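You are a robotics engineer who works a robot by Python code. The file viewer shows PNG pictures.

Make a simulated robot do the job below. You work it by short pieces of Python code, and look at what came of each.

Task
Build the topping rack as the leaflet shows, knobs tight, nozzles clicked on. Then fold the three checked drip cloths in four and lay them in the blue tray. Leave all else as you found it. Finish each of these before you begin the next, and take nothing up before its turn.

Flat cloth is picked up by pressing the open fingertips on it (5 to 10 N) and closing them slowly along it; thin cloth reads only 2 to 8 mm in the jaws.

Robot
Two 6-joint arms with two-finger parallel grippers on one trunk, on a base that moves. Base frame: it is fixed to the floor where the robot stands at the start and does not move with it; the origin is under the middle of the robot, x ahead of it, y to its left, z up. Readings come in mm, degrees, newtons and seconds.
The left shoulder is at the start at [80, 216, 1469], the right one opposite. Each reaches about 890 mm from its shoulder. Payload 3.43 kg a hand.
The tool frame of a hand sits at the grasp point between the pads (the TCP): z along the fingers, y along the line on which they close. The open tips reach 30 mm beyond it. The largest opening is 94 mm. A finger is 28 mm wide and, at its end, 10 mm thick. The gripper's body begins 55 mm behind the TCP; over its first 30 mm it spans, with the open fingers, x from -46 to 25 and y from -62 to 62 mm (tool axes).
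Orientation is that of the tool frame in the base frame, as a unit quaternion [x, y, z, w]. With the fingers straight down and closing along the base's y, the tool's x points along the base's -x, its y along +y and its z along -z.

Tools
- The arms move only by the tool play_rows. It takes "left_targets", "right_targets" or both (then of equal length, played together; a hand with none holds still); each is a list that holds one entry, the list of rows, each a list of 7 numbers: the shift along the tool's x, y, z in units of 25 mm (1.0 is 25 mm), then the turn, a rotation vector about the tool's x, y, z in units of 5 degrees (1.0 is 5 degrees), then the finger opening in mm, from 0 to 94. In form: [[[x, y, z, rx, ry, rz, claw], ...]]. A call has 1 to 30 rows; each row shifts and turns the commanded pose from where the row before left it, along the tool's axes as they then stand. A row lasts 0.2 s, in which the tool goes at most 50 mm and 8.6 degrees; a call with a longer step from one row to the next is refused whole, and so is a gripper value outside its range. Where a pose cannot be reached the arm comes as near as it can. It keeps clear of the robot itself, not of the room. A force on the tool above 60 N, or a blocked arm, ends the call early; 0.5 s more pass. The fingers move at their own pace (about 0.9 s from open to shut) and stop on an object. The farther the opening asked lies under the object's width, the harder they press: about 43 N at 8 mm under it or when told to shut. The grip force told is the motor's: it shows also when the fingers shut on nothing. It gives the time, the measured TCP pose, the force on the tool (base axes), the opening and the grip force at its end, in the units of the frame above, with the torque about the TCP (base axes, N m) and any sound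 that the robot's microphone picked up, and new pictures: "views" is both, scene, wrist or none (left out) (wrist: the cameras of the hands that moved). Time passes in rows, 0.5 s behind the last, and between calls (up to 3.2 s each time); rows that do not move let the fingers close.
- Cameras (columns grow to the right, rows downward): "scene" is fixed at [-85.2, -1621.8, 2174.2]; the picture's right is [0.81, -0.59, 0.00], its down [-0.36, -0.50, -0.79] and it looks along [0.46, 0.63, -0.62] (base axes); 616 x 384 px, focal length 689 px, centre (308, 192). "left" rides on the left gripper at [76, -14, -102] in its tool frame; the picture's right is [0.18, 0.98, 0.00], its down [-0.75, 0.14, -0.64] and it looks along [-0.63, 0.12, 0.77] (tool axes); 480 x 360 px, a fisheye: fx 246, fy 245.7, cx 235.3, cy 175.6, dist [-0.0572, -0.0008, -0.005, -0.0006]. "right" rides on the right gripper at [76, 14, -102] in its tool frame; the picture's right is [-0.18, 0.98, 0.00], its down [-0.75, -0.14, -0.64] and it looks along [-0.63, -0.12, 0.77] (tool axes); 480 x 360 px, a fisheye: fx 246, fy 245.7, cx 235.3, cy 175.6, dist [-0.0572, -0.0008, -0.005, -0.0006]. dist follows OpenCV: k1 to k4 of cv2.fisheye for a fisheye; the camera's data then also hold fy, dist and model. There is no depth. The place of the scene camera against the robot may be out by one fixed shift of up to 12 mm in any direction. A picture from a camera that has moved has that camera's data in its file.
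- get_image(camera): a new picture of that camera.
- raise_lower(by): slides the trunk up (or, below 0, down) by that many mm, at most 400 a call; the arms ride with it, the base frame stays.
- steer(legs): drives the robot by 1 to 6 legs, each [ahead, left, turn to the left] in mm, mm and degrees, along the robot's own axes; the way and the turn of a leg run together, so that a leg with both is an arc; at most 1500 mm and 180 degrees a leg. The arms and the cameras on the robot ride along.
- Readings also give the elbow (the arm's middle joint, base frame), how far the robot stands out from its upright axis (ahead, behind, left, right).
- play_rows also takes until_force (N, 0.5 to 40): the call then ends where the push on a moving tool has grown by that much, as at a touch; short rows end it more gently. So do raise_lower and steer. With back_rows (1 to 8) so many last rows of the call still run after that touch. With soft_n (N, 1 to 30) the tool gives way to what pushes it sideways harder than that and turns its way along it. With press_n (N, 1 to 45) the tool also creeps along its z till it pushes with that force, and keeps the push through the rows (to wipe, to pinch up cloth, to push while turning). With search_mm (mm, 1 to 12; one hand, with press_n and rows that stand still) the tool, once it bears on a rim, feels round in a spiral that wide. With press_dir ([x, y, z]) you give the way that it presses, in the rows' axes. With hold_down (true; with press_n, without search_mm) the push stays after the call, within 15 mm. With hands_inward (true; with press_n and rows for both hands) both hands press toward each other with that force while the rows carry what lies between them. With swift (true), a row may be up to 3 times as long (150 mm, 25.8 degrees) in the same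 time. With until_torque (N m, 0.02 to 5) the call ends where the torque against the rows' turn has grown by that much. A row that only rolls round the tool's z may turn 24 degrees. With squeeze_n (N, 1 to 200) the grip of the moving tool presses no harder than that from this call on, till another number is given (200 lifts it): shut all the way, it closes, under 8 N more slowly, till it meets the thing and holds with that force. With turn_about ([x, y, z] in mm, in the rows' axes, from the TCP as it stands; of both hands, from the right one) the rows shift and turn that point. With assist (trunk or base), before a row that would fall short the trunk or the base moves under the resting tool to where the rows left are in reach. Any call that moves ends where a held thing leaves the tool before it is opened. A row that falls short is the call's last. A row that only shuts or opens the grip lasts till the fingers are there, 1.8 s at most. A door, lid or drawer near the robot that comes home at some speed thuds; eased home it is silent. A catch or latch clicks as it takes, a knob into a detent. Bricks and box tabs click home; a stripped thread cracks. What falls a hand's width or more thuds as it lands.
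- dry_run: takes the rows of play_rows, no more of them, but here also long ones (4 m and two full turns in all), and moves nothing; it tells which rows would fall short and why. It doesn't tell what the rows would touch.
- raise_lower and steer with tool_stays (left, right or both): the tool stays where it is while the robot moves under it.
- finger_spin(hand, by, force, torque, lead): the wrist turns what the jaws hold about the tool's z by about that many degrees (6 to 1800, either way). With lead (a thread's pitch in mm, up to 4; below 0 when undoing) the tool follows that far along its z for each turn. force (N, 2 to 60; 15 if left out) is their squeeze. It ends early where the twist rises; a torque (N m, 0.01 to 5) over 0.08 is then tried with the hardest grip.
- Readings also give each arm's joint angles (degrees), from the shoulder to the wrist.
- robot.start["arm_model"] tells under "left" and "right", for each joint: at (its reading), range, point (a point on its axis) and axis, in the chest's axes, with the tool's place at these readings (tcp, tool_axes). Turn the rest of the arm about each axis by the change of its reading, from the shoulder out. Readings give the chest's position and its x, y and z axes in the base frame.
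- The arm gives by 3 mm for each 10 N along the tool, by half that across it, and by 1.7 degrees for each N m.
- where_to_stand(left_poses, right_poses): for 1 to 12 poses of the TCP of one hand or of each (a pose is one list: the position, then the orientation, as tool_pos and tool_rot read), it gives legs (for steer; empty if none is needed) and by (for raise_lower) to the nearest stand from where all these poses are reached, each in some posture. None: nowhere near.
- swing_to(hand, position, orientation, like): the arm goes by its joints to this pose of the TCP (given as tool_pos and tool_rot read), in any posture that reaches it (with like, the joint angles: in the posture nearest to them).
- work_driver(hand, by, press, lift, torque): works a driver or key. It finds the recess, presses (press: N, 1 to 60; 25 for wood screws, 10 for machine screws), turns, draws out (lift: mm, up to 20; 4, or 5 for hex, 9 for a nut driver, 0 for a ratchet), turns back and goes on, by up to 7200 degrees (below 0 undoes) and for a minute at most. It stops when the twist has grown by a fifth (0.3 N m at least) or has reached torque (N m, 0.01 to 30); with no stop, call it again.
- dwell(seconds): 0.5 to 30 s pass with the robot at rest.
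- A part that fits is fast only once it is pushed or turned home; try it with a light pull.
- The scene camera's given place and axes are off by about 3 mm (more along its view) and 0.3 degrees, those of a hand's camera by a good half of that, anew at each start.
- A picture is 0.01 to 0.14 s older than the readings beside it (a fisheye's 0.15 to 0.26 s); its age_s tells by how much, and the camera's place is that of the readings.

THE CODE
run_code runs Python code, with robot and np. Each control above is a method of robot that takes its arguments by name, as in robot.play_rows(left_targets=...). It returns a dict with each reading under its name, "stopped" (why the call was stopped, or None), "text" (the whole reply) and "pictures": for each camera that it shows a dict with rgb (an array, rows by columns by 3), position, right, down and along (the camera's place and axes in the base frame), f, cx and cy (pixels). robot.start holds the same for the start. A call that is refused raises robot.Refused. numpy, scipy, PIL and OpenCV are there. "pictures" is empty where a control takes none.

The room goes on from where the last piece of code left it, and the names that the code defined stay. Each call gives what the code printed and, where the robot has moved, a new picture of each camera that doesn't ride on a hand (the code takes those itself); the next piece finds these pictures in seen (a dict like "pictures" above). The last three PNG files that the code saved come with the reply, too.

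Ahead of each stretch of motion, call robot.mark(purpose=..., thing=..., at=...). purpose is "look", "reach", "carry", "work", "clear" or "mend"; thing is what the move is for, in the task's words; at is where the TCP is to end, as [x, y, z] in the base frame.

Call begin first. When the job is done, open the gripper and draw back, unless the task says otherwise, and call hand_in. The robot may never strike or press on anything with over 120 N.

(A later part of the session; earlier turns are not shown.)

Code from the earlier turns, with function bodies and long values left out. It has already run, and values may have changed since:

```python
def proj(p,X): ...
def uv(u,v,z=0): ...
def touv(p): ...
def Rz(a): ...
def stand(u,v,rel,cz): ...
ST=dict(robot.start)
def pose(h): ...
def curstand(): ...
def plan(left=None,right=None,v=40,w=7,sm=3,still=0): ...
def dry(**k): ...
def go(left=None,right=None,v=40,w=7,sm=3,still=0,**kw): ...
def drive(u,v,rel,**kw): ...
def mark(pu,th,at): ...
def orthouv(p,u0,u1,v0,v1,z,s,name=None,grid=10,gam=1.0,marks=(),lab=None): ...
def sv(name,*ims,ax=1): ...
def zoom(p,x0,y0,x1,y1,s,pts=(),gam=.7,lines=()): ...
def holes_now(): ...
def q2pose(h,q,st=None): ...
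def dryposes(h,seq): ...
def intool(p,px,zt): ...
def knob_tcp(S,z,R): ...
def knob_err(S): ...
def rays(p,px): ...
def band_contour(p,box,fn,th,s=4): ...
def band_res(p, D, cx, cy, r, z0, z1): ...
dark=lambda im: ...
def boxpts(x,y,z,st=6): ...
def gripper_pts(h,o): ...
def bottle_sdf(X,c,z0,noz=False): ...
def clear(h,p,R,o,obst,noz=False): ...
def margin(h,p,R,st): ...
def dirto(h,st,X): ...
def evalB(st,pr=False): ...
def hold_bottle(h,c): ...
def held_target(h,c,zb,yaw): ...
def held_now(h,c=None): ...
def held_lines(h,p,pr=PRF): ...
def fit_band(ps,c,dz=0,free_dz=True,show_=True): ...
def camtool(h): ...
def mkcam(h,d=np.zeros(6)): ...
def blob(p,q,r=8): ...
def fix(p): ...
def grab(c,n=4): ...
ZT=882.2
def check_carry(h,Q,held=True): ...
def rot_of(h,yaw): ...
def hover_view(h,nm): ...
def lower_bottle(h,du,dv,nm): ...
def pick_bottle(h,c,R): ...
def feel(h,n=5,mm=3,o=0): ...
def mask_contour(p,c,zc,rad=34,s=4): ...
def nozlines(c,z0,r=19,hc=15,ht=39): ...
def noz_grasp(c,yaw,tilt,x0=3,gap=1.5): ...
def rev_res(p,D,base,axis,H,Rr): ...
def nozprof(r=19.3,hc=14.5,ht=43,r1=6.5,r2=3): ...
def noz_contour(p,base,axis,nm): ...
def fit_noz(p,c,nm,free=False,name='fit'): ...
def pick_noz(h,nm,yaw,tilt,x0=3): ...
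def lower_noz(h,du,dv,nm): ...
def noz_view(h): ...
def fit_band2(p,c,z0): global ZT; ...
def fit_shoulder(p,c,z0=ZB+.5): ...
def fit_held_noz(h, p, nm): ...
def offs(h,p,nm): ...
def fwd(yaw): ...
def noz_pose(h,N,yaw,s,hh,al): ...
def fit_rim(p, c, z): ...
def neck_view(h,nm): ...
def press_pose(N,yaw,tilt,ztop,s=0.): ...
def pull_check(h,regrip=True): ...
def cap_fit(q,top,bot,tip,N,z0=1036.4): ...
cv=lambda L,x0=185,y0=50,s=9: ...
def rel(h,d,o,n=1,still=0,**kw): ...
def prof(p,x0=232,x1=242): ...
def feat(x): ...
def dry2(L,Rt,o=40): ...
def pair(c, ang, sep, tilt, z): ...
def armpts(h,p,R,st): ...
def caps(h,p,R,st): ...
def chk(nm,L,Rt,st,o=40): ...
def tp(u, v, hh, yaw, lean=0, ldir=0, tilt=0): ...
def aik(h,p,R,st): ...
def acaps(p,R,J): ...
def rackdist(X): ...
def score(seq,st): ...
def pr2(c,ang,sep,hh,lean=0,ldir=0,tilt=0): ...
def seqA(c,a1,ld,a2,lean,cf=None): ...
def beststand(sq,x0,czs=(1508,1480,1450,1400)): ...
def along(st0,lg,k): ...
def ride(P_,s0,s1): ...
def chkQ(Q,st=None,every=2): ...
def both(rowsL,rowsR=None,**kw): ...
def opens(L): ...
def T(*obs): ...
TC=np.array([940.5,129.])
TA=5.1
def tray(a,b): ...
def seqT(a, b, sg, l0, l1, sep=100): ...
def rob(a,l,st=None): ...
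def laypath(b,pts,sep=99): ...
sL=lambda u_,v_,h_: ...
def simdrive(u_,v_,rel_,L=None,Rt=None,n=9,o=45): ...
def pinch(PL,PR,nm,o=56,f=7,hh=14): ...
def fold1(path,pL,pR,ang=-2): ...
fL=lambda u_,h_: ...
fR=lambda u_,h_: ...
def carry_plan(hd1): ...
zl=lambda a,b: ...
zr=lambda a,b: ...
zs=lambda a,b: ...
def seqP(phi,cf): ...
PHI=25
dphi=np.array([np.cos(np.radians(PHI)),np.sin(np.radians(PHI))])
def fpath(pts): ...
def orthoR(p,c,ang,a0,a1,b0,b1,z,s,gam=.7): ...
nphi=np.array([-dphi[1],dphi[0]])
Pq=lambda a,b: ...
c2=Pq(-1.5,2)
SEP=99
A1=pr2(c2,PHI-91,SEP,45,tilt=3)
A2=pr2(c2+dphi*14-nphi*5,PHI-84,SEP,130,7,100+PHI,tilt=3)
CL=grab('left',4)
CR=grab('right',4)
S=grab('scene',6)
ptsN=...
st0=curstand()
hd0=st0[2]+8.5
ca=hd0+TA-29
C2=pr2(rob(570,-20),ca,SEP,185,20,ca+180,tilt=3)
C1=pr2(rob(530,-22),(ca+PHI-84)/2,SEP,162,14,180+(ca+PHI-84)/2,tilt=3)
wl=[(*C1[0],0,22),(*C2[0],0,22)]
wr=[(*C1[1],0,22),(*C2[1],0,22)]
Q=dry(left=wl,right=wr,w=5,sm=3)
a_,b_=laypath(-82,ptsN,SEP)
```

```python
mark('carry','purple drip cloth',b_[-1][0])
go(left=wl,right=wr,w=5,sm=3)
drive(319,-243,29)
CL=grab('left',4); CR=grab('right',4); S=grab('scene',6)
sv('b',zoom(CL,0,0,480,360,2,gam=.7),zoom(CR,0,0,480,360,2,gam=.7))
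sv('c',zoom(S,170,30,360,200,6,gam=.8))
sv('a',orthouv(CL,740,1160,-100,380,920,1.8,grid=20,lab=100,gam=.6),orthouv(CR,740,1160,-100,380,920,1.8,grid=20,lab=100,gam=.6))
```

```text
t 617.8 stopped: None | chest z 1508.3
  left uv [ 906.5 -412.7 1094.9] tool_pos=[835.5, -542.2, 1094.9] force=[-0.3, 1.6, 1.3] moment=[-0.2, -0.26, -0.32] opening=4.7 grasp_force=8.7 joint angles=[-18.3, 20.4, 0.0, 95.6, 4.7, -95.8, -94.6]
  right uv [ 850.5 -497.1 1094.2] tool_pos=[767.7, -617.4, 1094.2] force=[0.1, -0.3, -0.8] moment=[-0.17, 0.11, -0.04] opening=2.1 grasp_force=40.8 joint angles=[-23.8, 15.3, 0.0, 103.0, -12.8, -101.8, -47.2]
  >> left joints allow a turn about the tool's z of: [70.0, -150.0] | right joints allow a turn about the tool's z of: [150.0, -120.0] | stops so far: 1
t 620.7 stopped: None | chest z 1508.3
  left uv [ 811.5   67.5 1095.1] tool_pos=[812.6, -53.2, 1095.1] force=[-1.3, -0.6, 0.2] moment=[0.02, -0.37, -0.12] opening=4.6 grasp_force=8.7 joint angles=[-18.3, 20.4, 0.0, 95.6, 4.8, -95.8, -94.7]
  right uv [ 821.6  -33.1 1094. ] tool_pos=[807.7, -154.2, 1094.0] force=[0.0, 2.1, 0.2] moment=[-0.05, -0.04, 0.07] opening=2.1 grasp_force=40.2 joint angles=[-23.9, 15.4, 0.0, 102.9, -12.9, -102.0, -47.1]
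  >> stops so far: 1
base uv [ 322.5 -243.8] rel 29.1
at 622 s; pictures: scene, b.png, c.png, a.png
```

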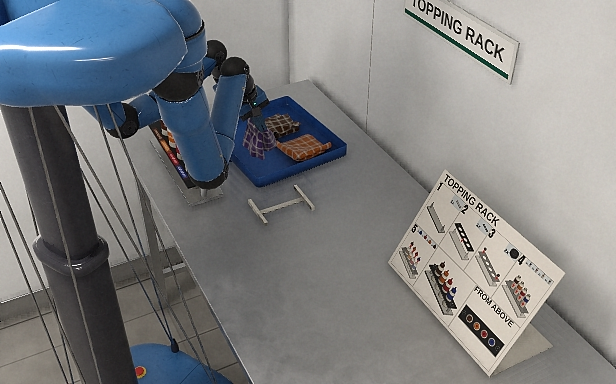

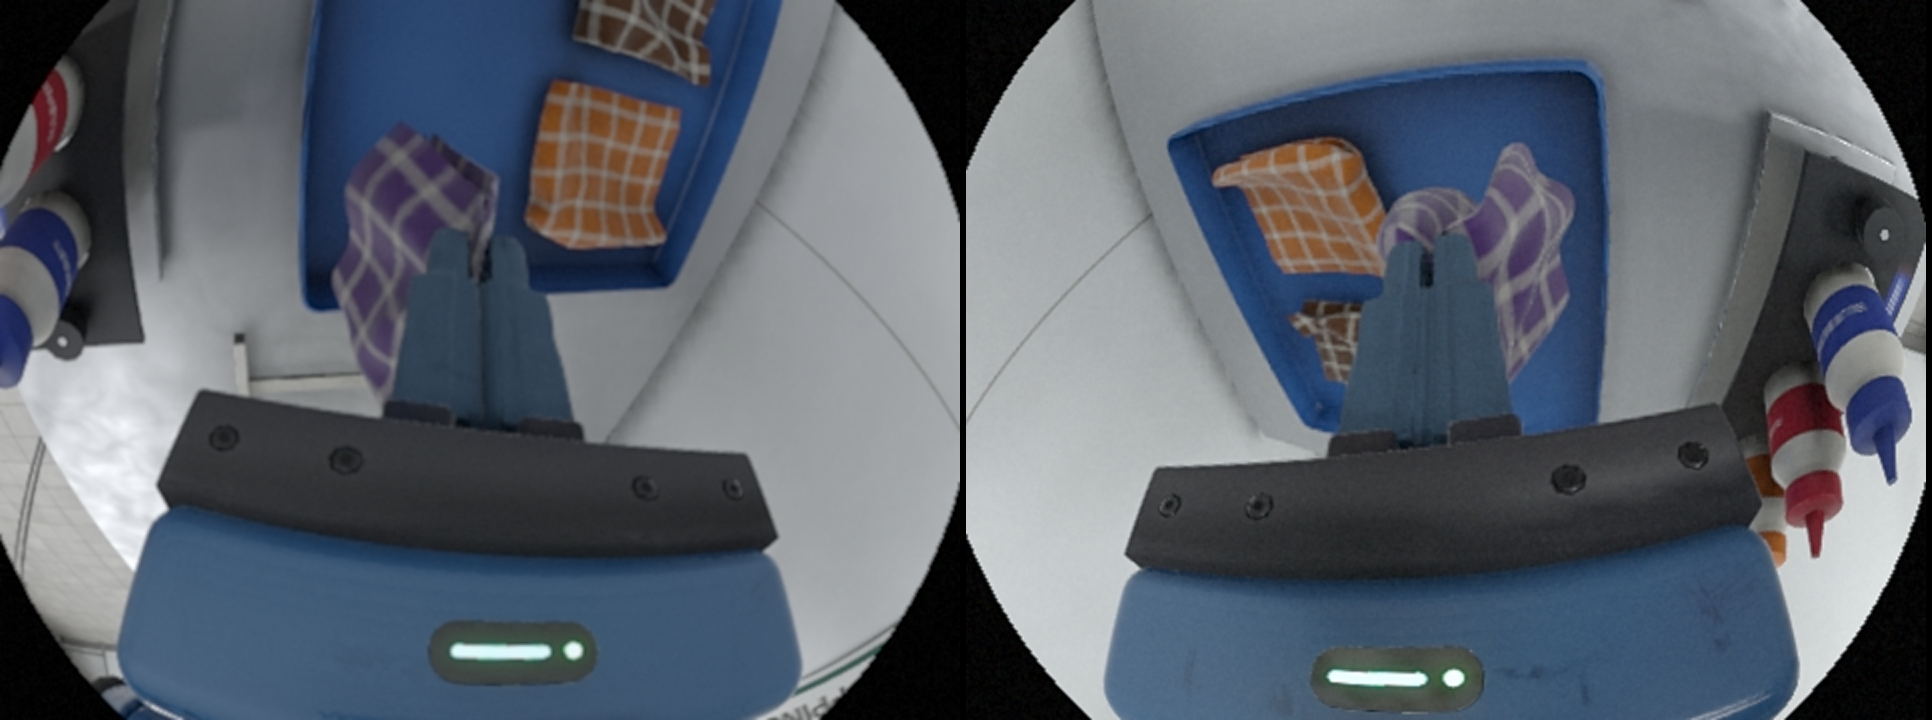

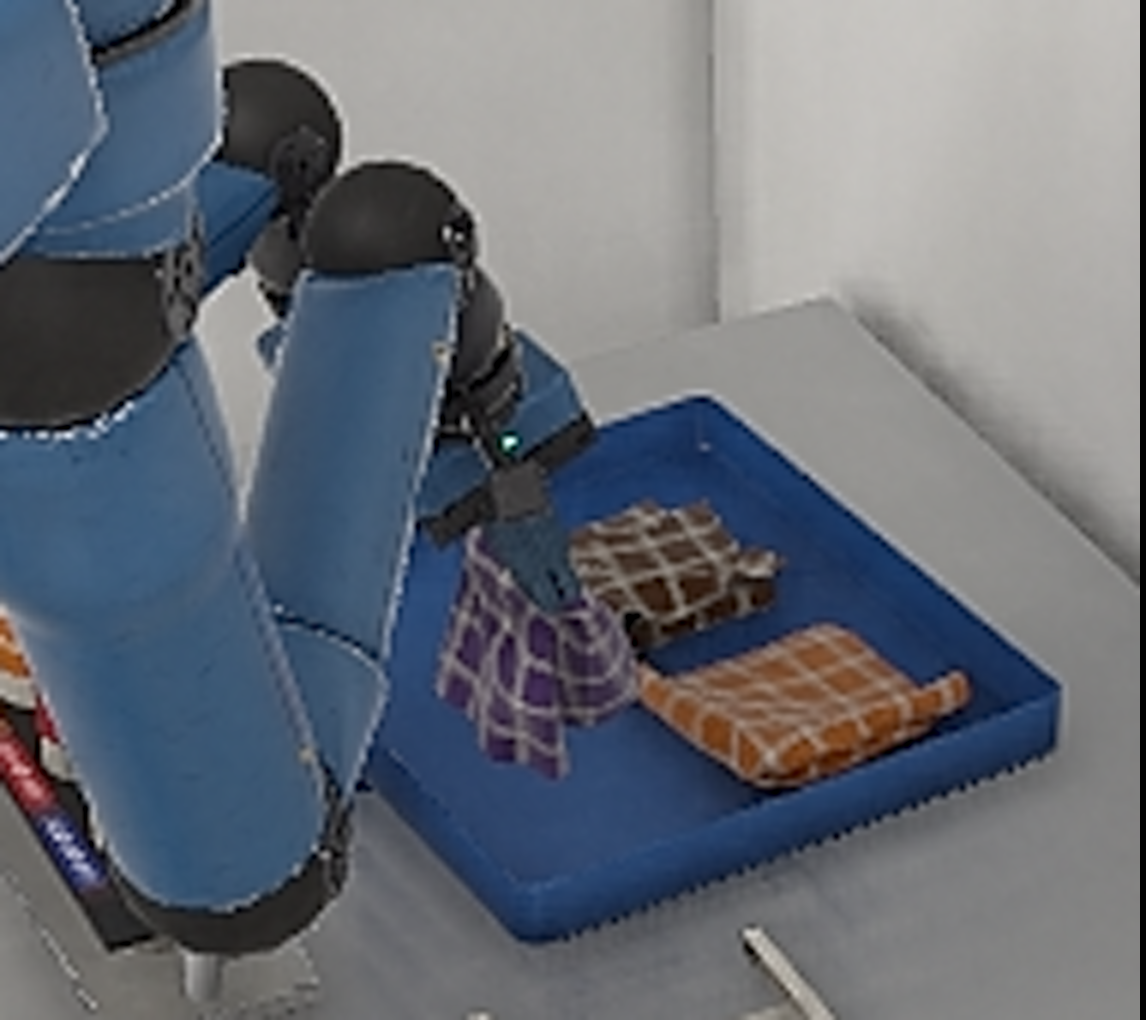

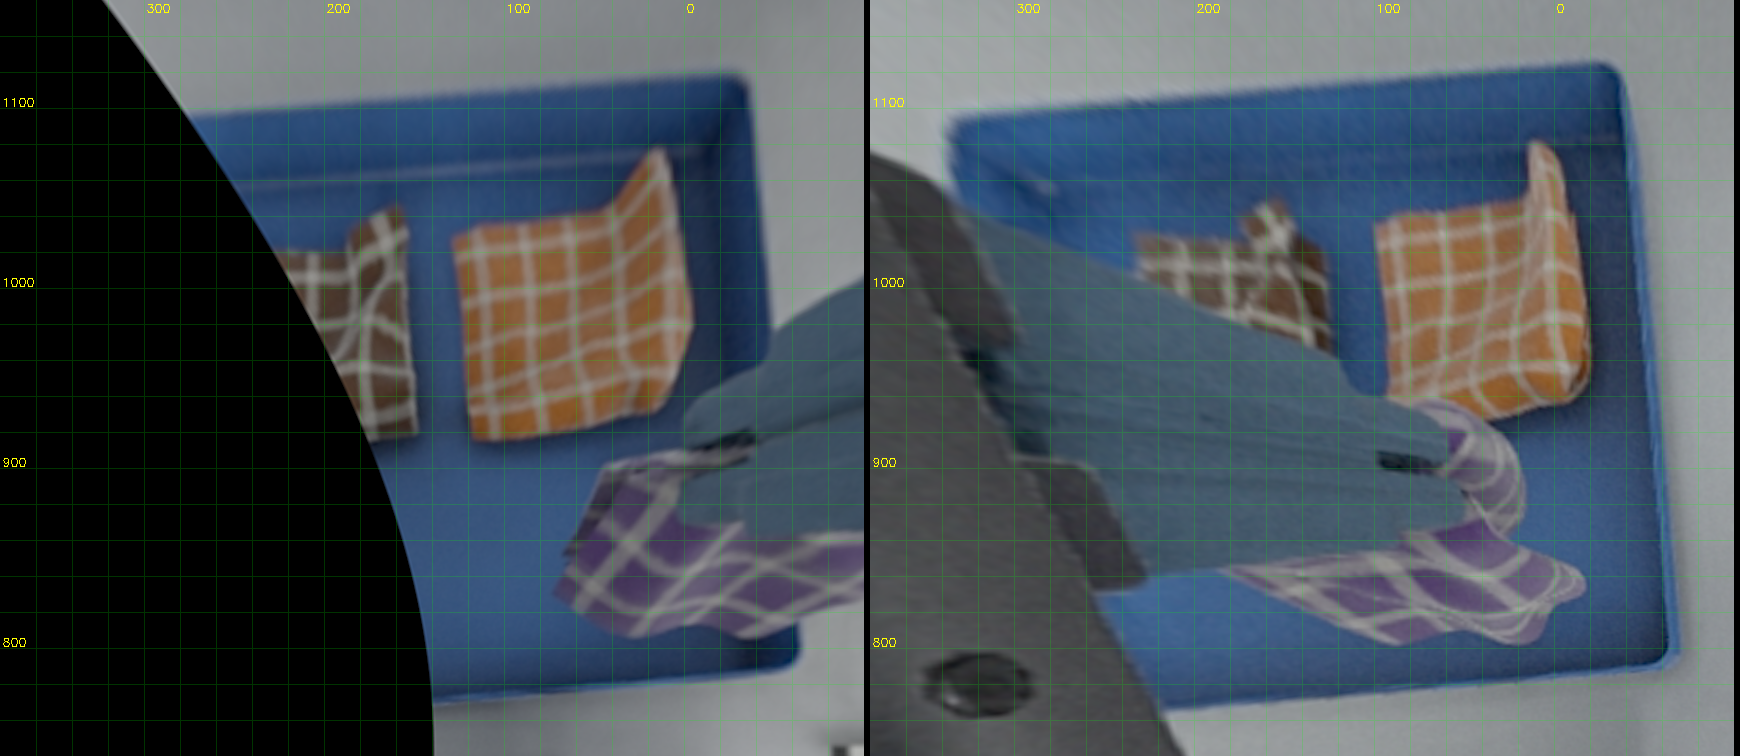

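```python
zs=lambda a,b:(S,170+(a+.5)/6-.5,30+(b+.5)/6-.5); zr=lambda a,b:(CR,(a-966)/2,b/2); zl=lambda a,b:(CL,a/2,b/2)
print('lead tip',T(zr(1516,143),zs(562,778)))
print('lead bulge',T(zr(1568,298),zs(440,692)),T(zr(1568,298),zl(345,188)))
print('lead corner',T(zl(402,122),zr(1513,378)))
print('trail tip',T(zr(1378,240),zs(640,680)))
for hh in ('left','right'):
    p,R=pose(hh); print(hh,touv(p+30*R[:,2])-[0,0,ZT])
```

```text
lead tip (array([829.5, -28.5,  68.2]), [[-0.1, -0.1], [-1.3, -0.1]])
lead bulge (array([798.1,  53.8,  83.7]), [[-0.1, -0.1], [-1.4, -0.7]]) (array([796.9,  50.4,  87.9]), [[0.8, -0.0], [0.6, 0.0]])
lead corner (array([815.4,  93. , 111.7]), [[6.3, 0.9], [6.4, -0.4]])
trail tip (array([917.1,  39.4,  68.7]), [[0.2, -0.1], [1.9, -2.3]])
left [822.1  66.9 184.8]
right [831.7 -30.6 183.6]
at 622 s; pictures: none, as the robot has not moved
```

```python
ptsN=[(1,138,17,0,22),(0,116,17,0,10),(-20,111,16,0,13),(-47,103,14,0,16),(-74,87,12,0,16),(-99,58,9,0,16),(-116,27,7,0,14),(-125,14,7,0,8)]
wl,wr=laypath(-80,ptsN,SEP)
Q=dry(left=wl,right=wr,sm=2); chkQ(Q)
```

```text
rows 22
every row is in reach
margin (np.float64(6.0161124510987305), '21lobst') gripper-obst [55. 63.] gripper-gripper 10
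at 622 s; pictures: scene
```

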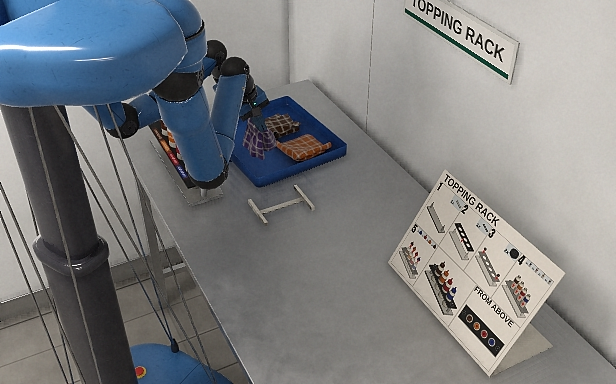

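```python
ptsN=[(-6,170,18,0,25),(1,145,17,0,16),(0,116,17,0,11),(-20,111,16,0,13),(-47,103,14,0,16),(-74,87,12,0,16),(-99,58,9,0,16),(-116,27,7,0,14),(-125,14,7,0,8)]
wl,wr=laypath(-80,ptsN,SEP)
Q=plan(wl,wr,sm=2)[1]; chkQ(Q)
mark('carry','purple drip cloth',wr[-1][0])
go(left=wl,right=wr,sm=2,still=2)
CL=grab('left',6); CR=grab('right',6); S=grab('scene',6)
sv('a',orthoR(CL,TC,TA,-185,30,-185,30,ZT+8,3.6,.6),orthoR(CR,TC,TA,-185,30,-185,30,ZT+8,3.6,.6))
sv('b',zoom(CL,180,80,400,260,4,gam=.6),zoom(CR,80,80,300,260,4,gam=.6))
sv('c',zoom(S,225,95,345,190,8,gam=.7))
```

```text
margin (np.float64(6.0161124510987305), '22lobst') gripper-obst [55. 63.] gripper-gripper 10
t 626.9 stopped: None | chest z 1508.3
  left uv [813.3  89.5 929.3] tool_pos=[817.6, -31.7, 929.3] force=[-1.4, -0.3, 2.1] moment=[0.05, -0.49, 0.06] opening=4.6 grasp_force=8.1 joint angles=[-16.5, 28.2, 0.0, 55.1, 4.0, -76.4, -98.1]
  right uv [822.7 -11.6 929. ] tool_pos=[811.9, -133.1, 929.0] force=[0.4, 1.7, 0.5] moment=[0.07, 0.11, 0.29] opening=2.0 grasp_force=39.7 joint angles=[-21.2, 20.3, 0.0, 67.5, -3.1, -80.5, -44.7]
  >> left joints allow a turn about the tool's z of: [70.0, -150.0] | right joints allow a turn about the tool's z of: [150.0, -120.0] | stops so far: 1
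at 627 s; pictures: scene, a.png, b.png, c.png
```

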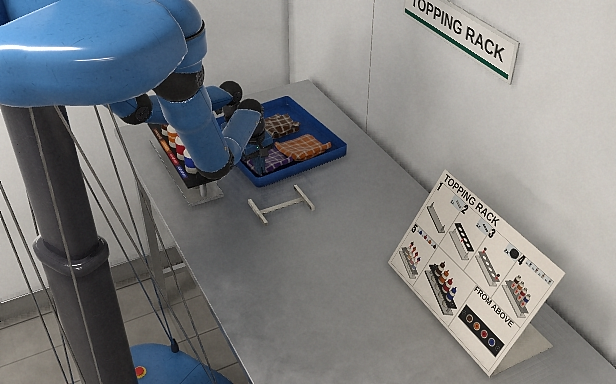

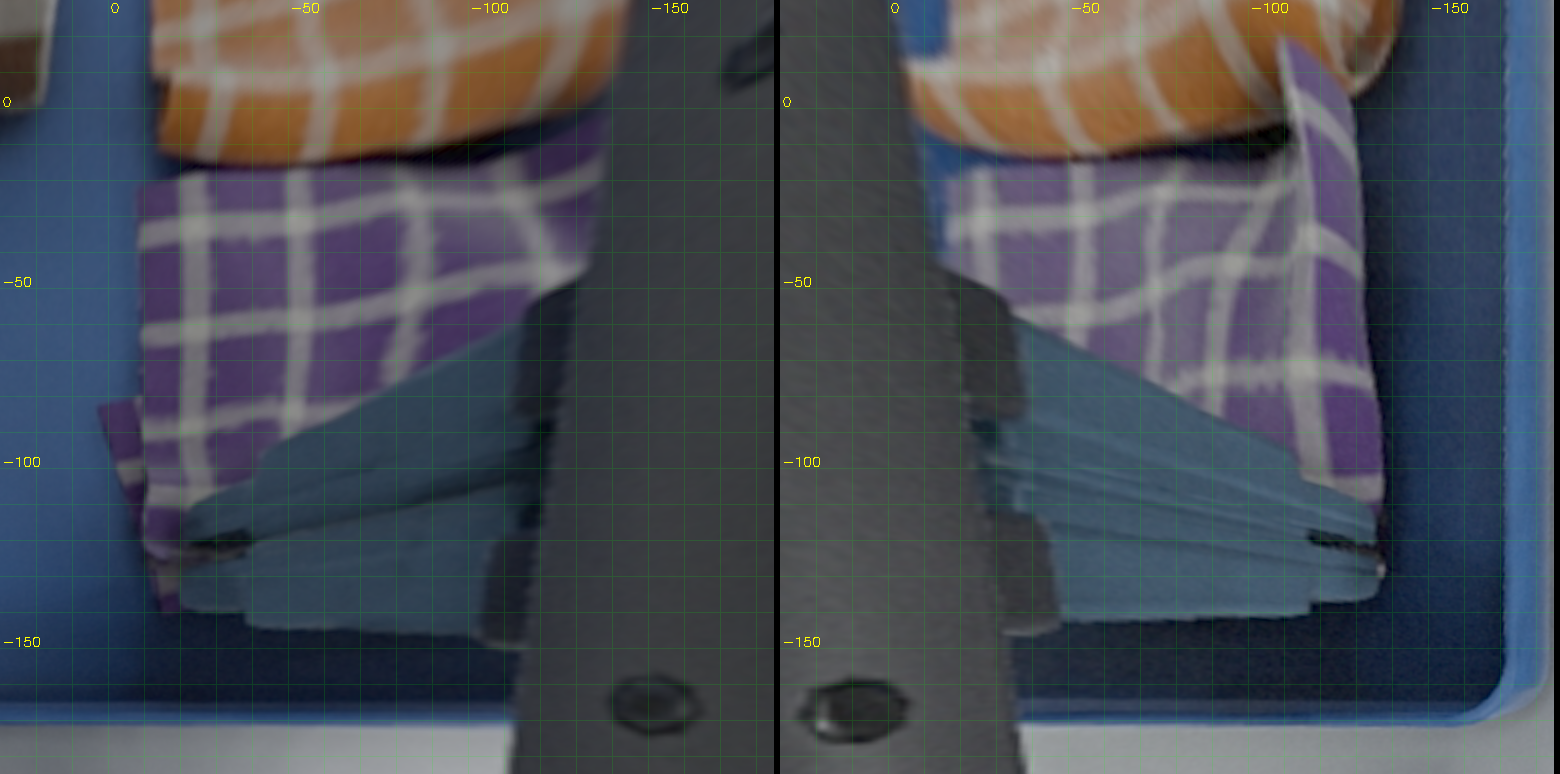

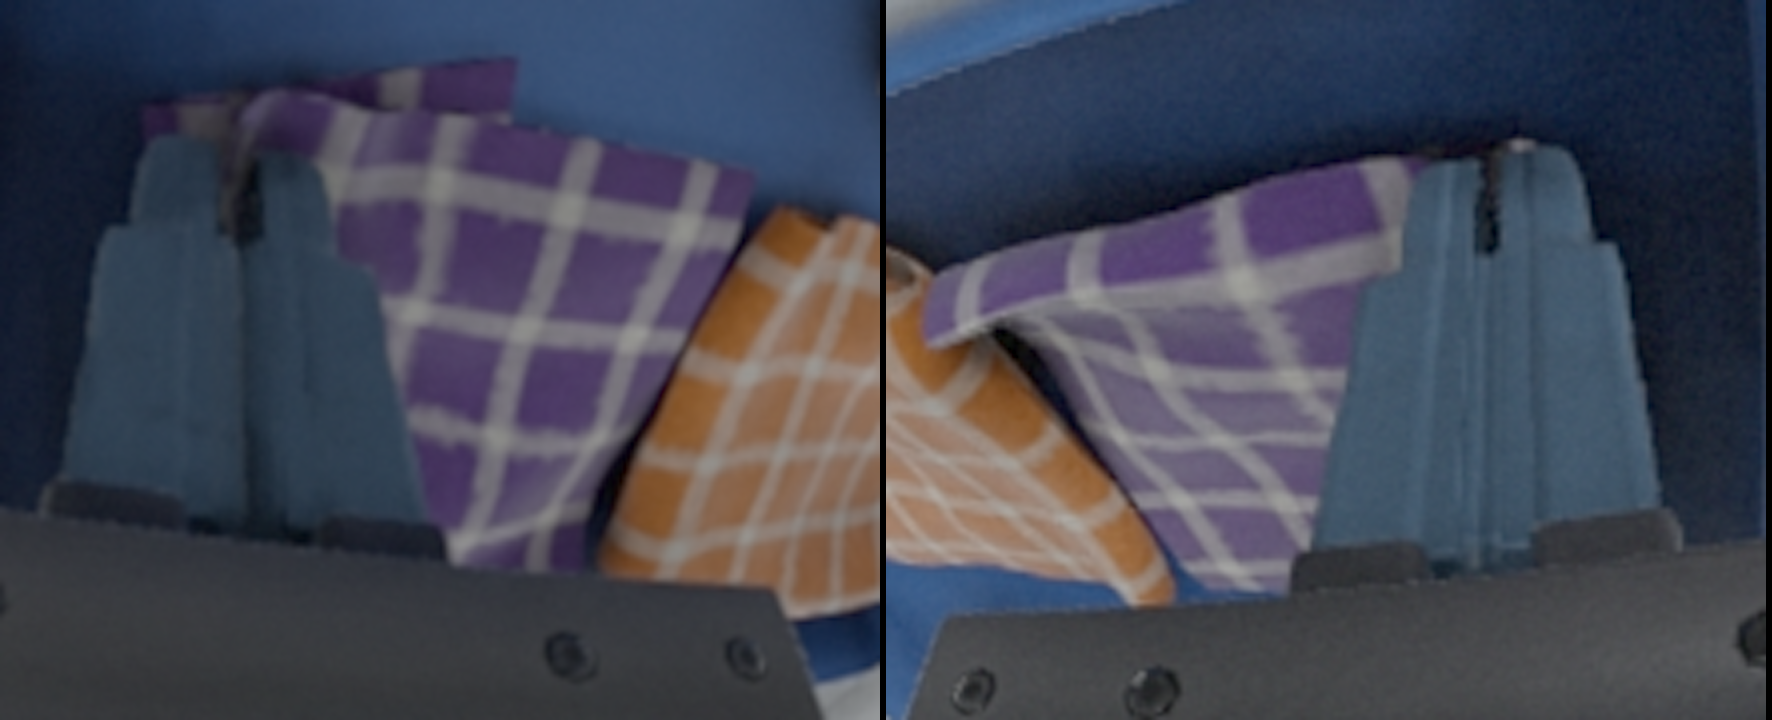

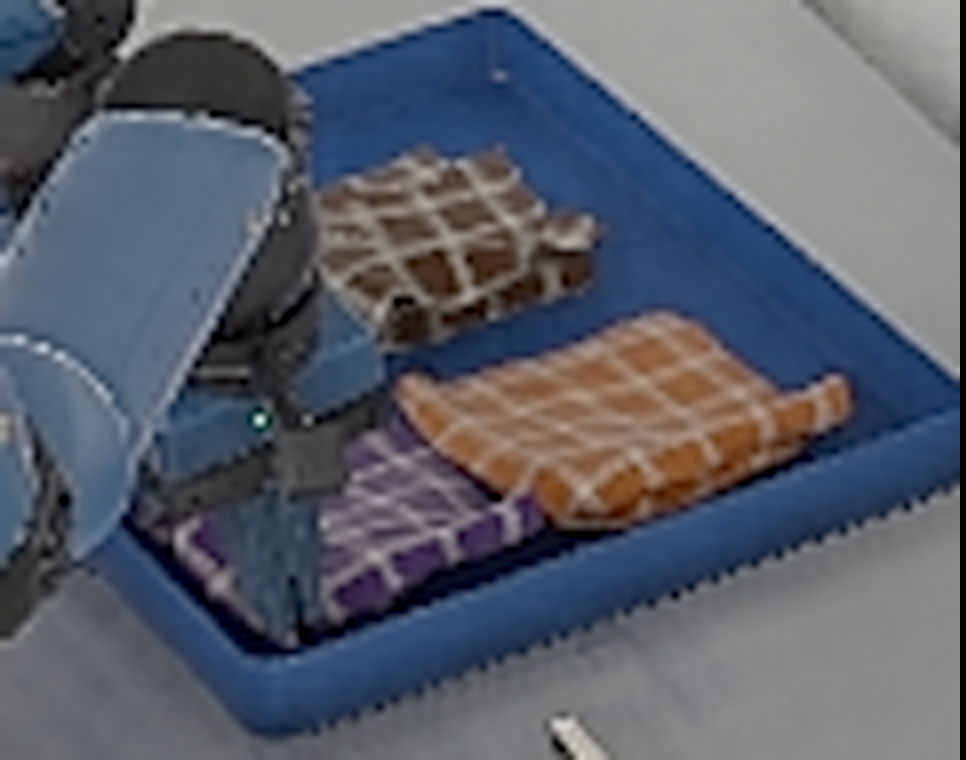

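```python
import inspect
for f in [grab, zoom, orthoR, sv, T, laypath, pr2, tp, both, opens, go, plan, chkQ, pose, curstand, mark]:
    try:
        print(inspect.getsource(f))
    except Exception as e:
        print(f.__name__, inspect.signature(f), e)
CL=grab('left',4); CR=grab('right',4); CS=grab('scene',4)
print(type(CL), CL.keys() if hasattr(CL,'keys') else '')
```

```text
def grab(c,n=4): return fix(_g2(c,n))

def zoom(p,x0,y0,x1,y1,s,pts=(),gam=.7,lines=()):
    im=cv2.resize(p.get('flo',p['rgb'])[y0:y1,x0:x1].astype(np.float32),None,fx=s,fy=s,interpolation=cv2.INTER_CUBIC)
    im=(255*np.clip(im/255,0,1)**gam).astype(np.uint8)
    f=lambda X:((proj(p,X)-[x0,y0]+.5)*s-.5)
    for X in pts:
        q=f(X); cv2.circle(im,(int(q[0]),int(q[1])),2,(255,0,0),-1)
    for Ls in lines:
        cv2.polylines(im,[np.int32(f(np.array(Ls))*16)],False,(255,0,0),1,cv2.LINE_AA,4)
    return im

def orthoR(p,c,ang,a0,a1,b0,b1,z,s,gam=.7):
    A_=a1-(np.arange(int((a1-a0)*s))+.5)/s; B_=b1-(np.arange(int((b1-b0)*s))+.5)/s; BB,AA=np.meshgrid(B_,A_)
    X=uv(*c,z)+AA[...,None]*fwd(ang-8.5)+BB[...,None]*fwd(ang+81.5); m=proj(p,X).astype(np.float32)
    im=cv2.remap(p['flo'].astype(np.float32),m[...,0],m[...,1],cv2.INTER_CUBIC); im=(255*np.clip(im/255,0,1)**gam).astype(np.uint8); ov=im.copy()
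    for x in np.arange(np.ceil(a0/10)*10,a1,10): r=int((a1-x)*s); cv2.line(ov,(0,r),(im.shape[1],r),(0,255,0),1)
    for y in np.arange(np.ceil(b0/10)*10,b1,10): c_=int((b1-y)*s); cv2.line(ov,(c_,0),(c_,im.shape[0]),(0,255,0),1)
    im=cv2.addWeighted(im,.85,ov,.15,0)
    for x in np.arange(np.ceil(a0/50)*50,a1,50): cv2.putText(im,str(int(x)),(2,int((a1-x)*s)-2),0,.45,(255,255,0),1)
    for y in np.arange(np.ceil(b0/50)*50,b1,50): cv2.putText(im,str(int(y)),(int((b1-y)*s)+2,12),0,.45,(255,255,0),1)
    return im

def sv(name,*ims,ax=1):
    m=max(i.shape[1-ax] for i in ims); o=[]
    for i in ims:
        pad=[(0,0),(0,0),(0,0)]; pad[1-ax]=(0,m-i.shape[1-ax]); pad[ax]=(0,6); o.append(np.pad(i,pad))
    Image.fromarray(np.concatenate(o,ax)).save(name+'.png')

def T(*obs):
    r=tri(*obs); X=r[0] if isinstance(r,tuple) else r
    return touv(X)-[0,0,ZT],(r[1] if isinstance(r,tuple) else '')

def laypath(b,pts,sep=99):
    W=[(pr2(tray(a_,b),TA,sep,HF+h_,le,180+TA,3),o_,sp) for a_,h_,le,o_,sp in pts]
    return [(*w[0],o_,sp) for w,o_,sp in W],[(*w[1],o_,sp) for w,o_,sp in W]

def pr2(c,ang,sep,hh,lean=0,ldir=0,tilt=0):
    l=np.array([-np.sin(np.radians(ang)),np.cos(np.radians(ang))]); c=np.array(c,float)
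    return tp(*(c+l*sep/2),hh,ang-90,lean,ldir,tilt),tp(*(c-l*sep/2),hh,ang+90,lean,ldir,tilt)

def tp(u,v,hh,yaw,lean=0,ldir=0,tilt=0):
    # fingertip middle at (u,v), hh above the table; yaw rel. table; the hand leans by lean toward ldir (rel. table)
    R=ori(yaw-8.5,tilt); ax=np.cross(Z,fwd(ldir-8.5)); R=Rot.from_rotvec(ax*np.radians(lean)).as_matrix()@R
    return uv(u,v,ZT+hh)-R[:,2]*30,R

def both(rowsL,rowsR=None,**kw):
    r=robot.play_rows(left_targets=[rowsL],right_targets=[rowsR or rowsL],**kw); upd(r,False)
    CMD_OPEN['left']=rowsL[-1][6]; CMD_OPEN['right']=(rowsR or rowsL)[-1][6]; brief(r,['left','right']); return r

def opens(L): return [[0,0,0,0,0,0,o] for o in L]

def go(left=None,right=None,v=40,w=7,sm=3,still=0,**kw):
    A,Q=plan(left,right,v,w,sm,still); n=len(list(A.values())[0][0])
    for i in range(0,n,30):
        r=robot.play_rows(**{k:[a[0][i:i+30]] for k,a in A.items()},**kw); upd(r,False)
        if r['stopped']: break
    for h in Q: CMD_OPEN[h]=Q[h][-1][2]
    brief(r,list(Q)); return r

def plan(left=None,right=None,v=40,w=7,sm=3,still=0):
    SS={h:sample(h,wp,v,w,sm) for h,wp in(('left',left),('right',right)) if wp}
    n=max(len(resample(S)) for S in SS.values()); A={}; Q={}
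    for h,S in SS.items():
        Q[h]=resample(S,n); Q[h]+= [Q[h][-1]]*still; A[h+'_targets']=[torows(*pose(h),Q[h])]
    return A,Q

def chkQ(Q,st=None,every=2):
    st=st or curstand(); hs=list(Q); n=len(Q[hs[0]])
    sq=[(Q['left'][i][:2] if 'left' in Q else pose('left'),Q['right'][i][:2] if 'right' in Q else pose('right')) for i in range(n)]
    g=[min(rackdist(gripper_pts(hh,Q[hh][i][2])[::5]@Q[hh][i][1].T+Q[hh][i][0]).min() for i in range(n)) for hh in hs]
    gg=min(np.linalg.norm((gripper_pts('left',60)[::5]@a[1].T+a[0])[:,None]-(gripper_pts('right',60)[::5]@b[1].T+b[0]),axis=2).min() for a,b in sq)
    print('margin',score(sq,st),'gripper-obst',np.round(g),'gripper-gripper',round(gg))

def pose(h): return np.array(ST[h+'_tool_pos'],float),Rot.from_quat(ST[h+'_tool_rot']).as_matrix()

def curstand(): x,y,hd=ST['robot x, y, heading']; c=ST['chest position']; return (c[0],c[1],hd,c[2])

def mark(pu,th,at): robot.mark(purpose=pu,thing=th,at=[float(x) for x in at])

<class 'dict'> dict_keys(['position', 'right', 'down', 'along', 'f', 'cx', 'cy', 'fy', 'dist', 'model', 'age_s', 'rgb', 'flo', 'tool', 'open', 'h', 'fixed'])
at 627 s; pictures: none, as the robot has not moved
```

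```python
sv('a',zoom(CL,0,0,480,360,2),zoom(CR,0,0,480,360,2))
sv('b',orthoR(CL,TC,TA,-190,40,-190,40,ZT+8,4,.6),orthoR(CR,TC,TA,-190,40,-190,40,ZT+8,4,.6))
q=proj(CS,uv(*tray(-60,-60),ZT)); print(q)
x,y=int(q[0]),int(q[1])
sv('c',zoom(CS,max(0,x-80),max(0,y-60),min(616,x+80),y+50,8))
print(touv(pose('left')[0]),touv(pose('right')[0]), ST['left_opening'] if 'left_opening' in ST else list(ST.keys()))
```

```text
[266.8 157. ]
[813.3  89.5 929.3] [822.7 -11.6 929. ] 4.6
at 627 s; pictures: a.png, b.png, c.png
```

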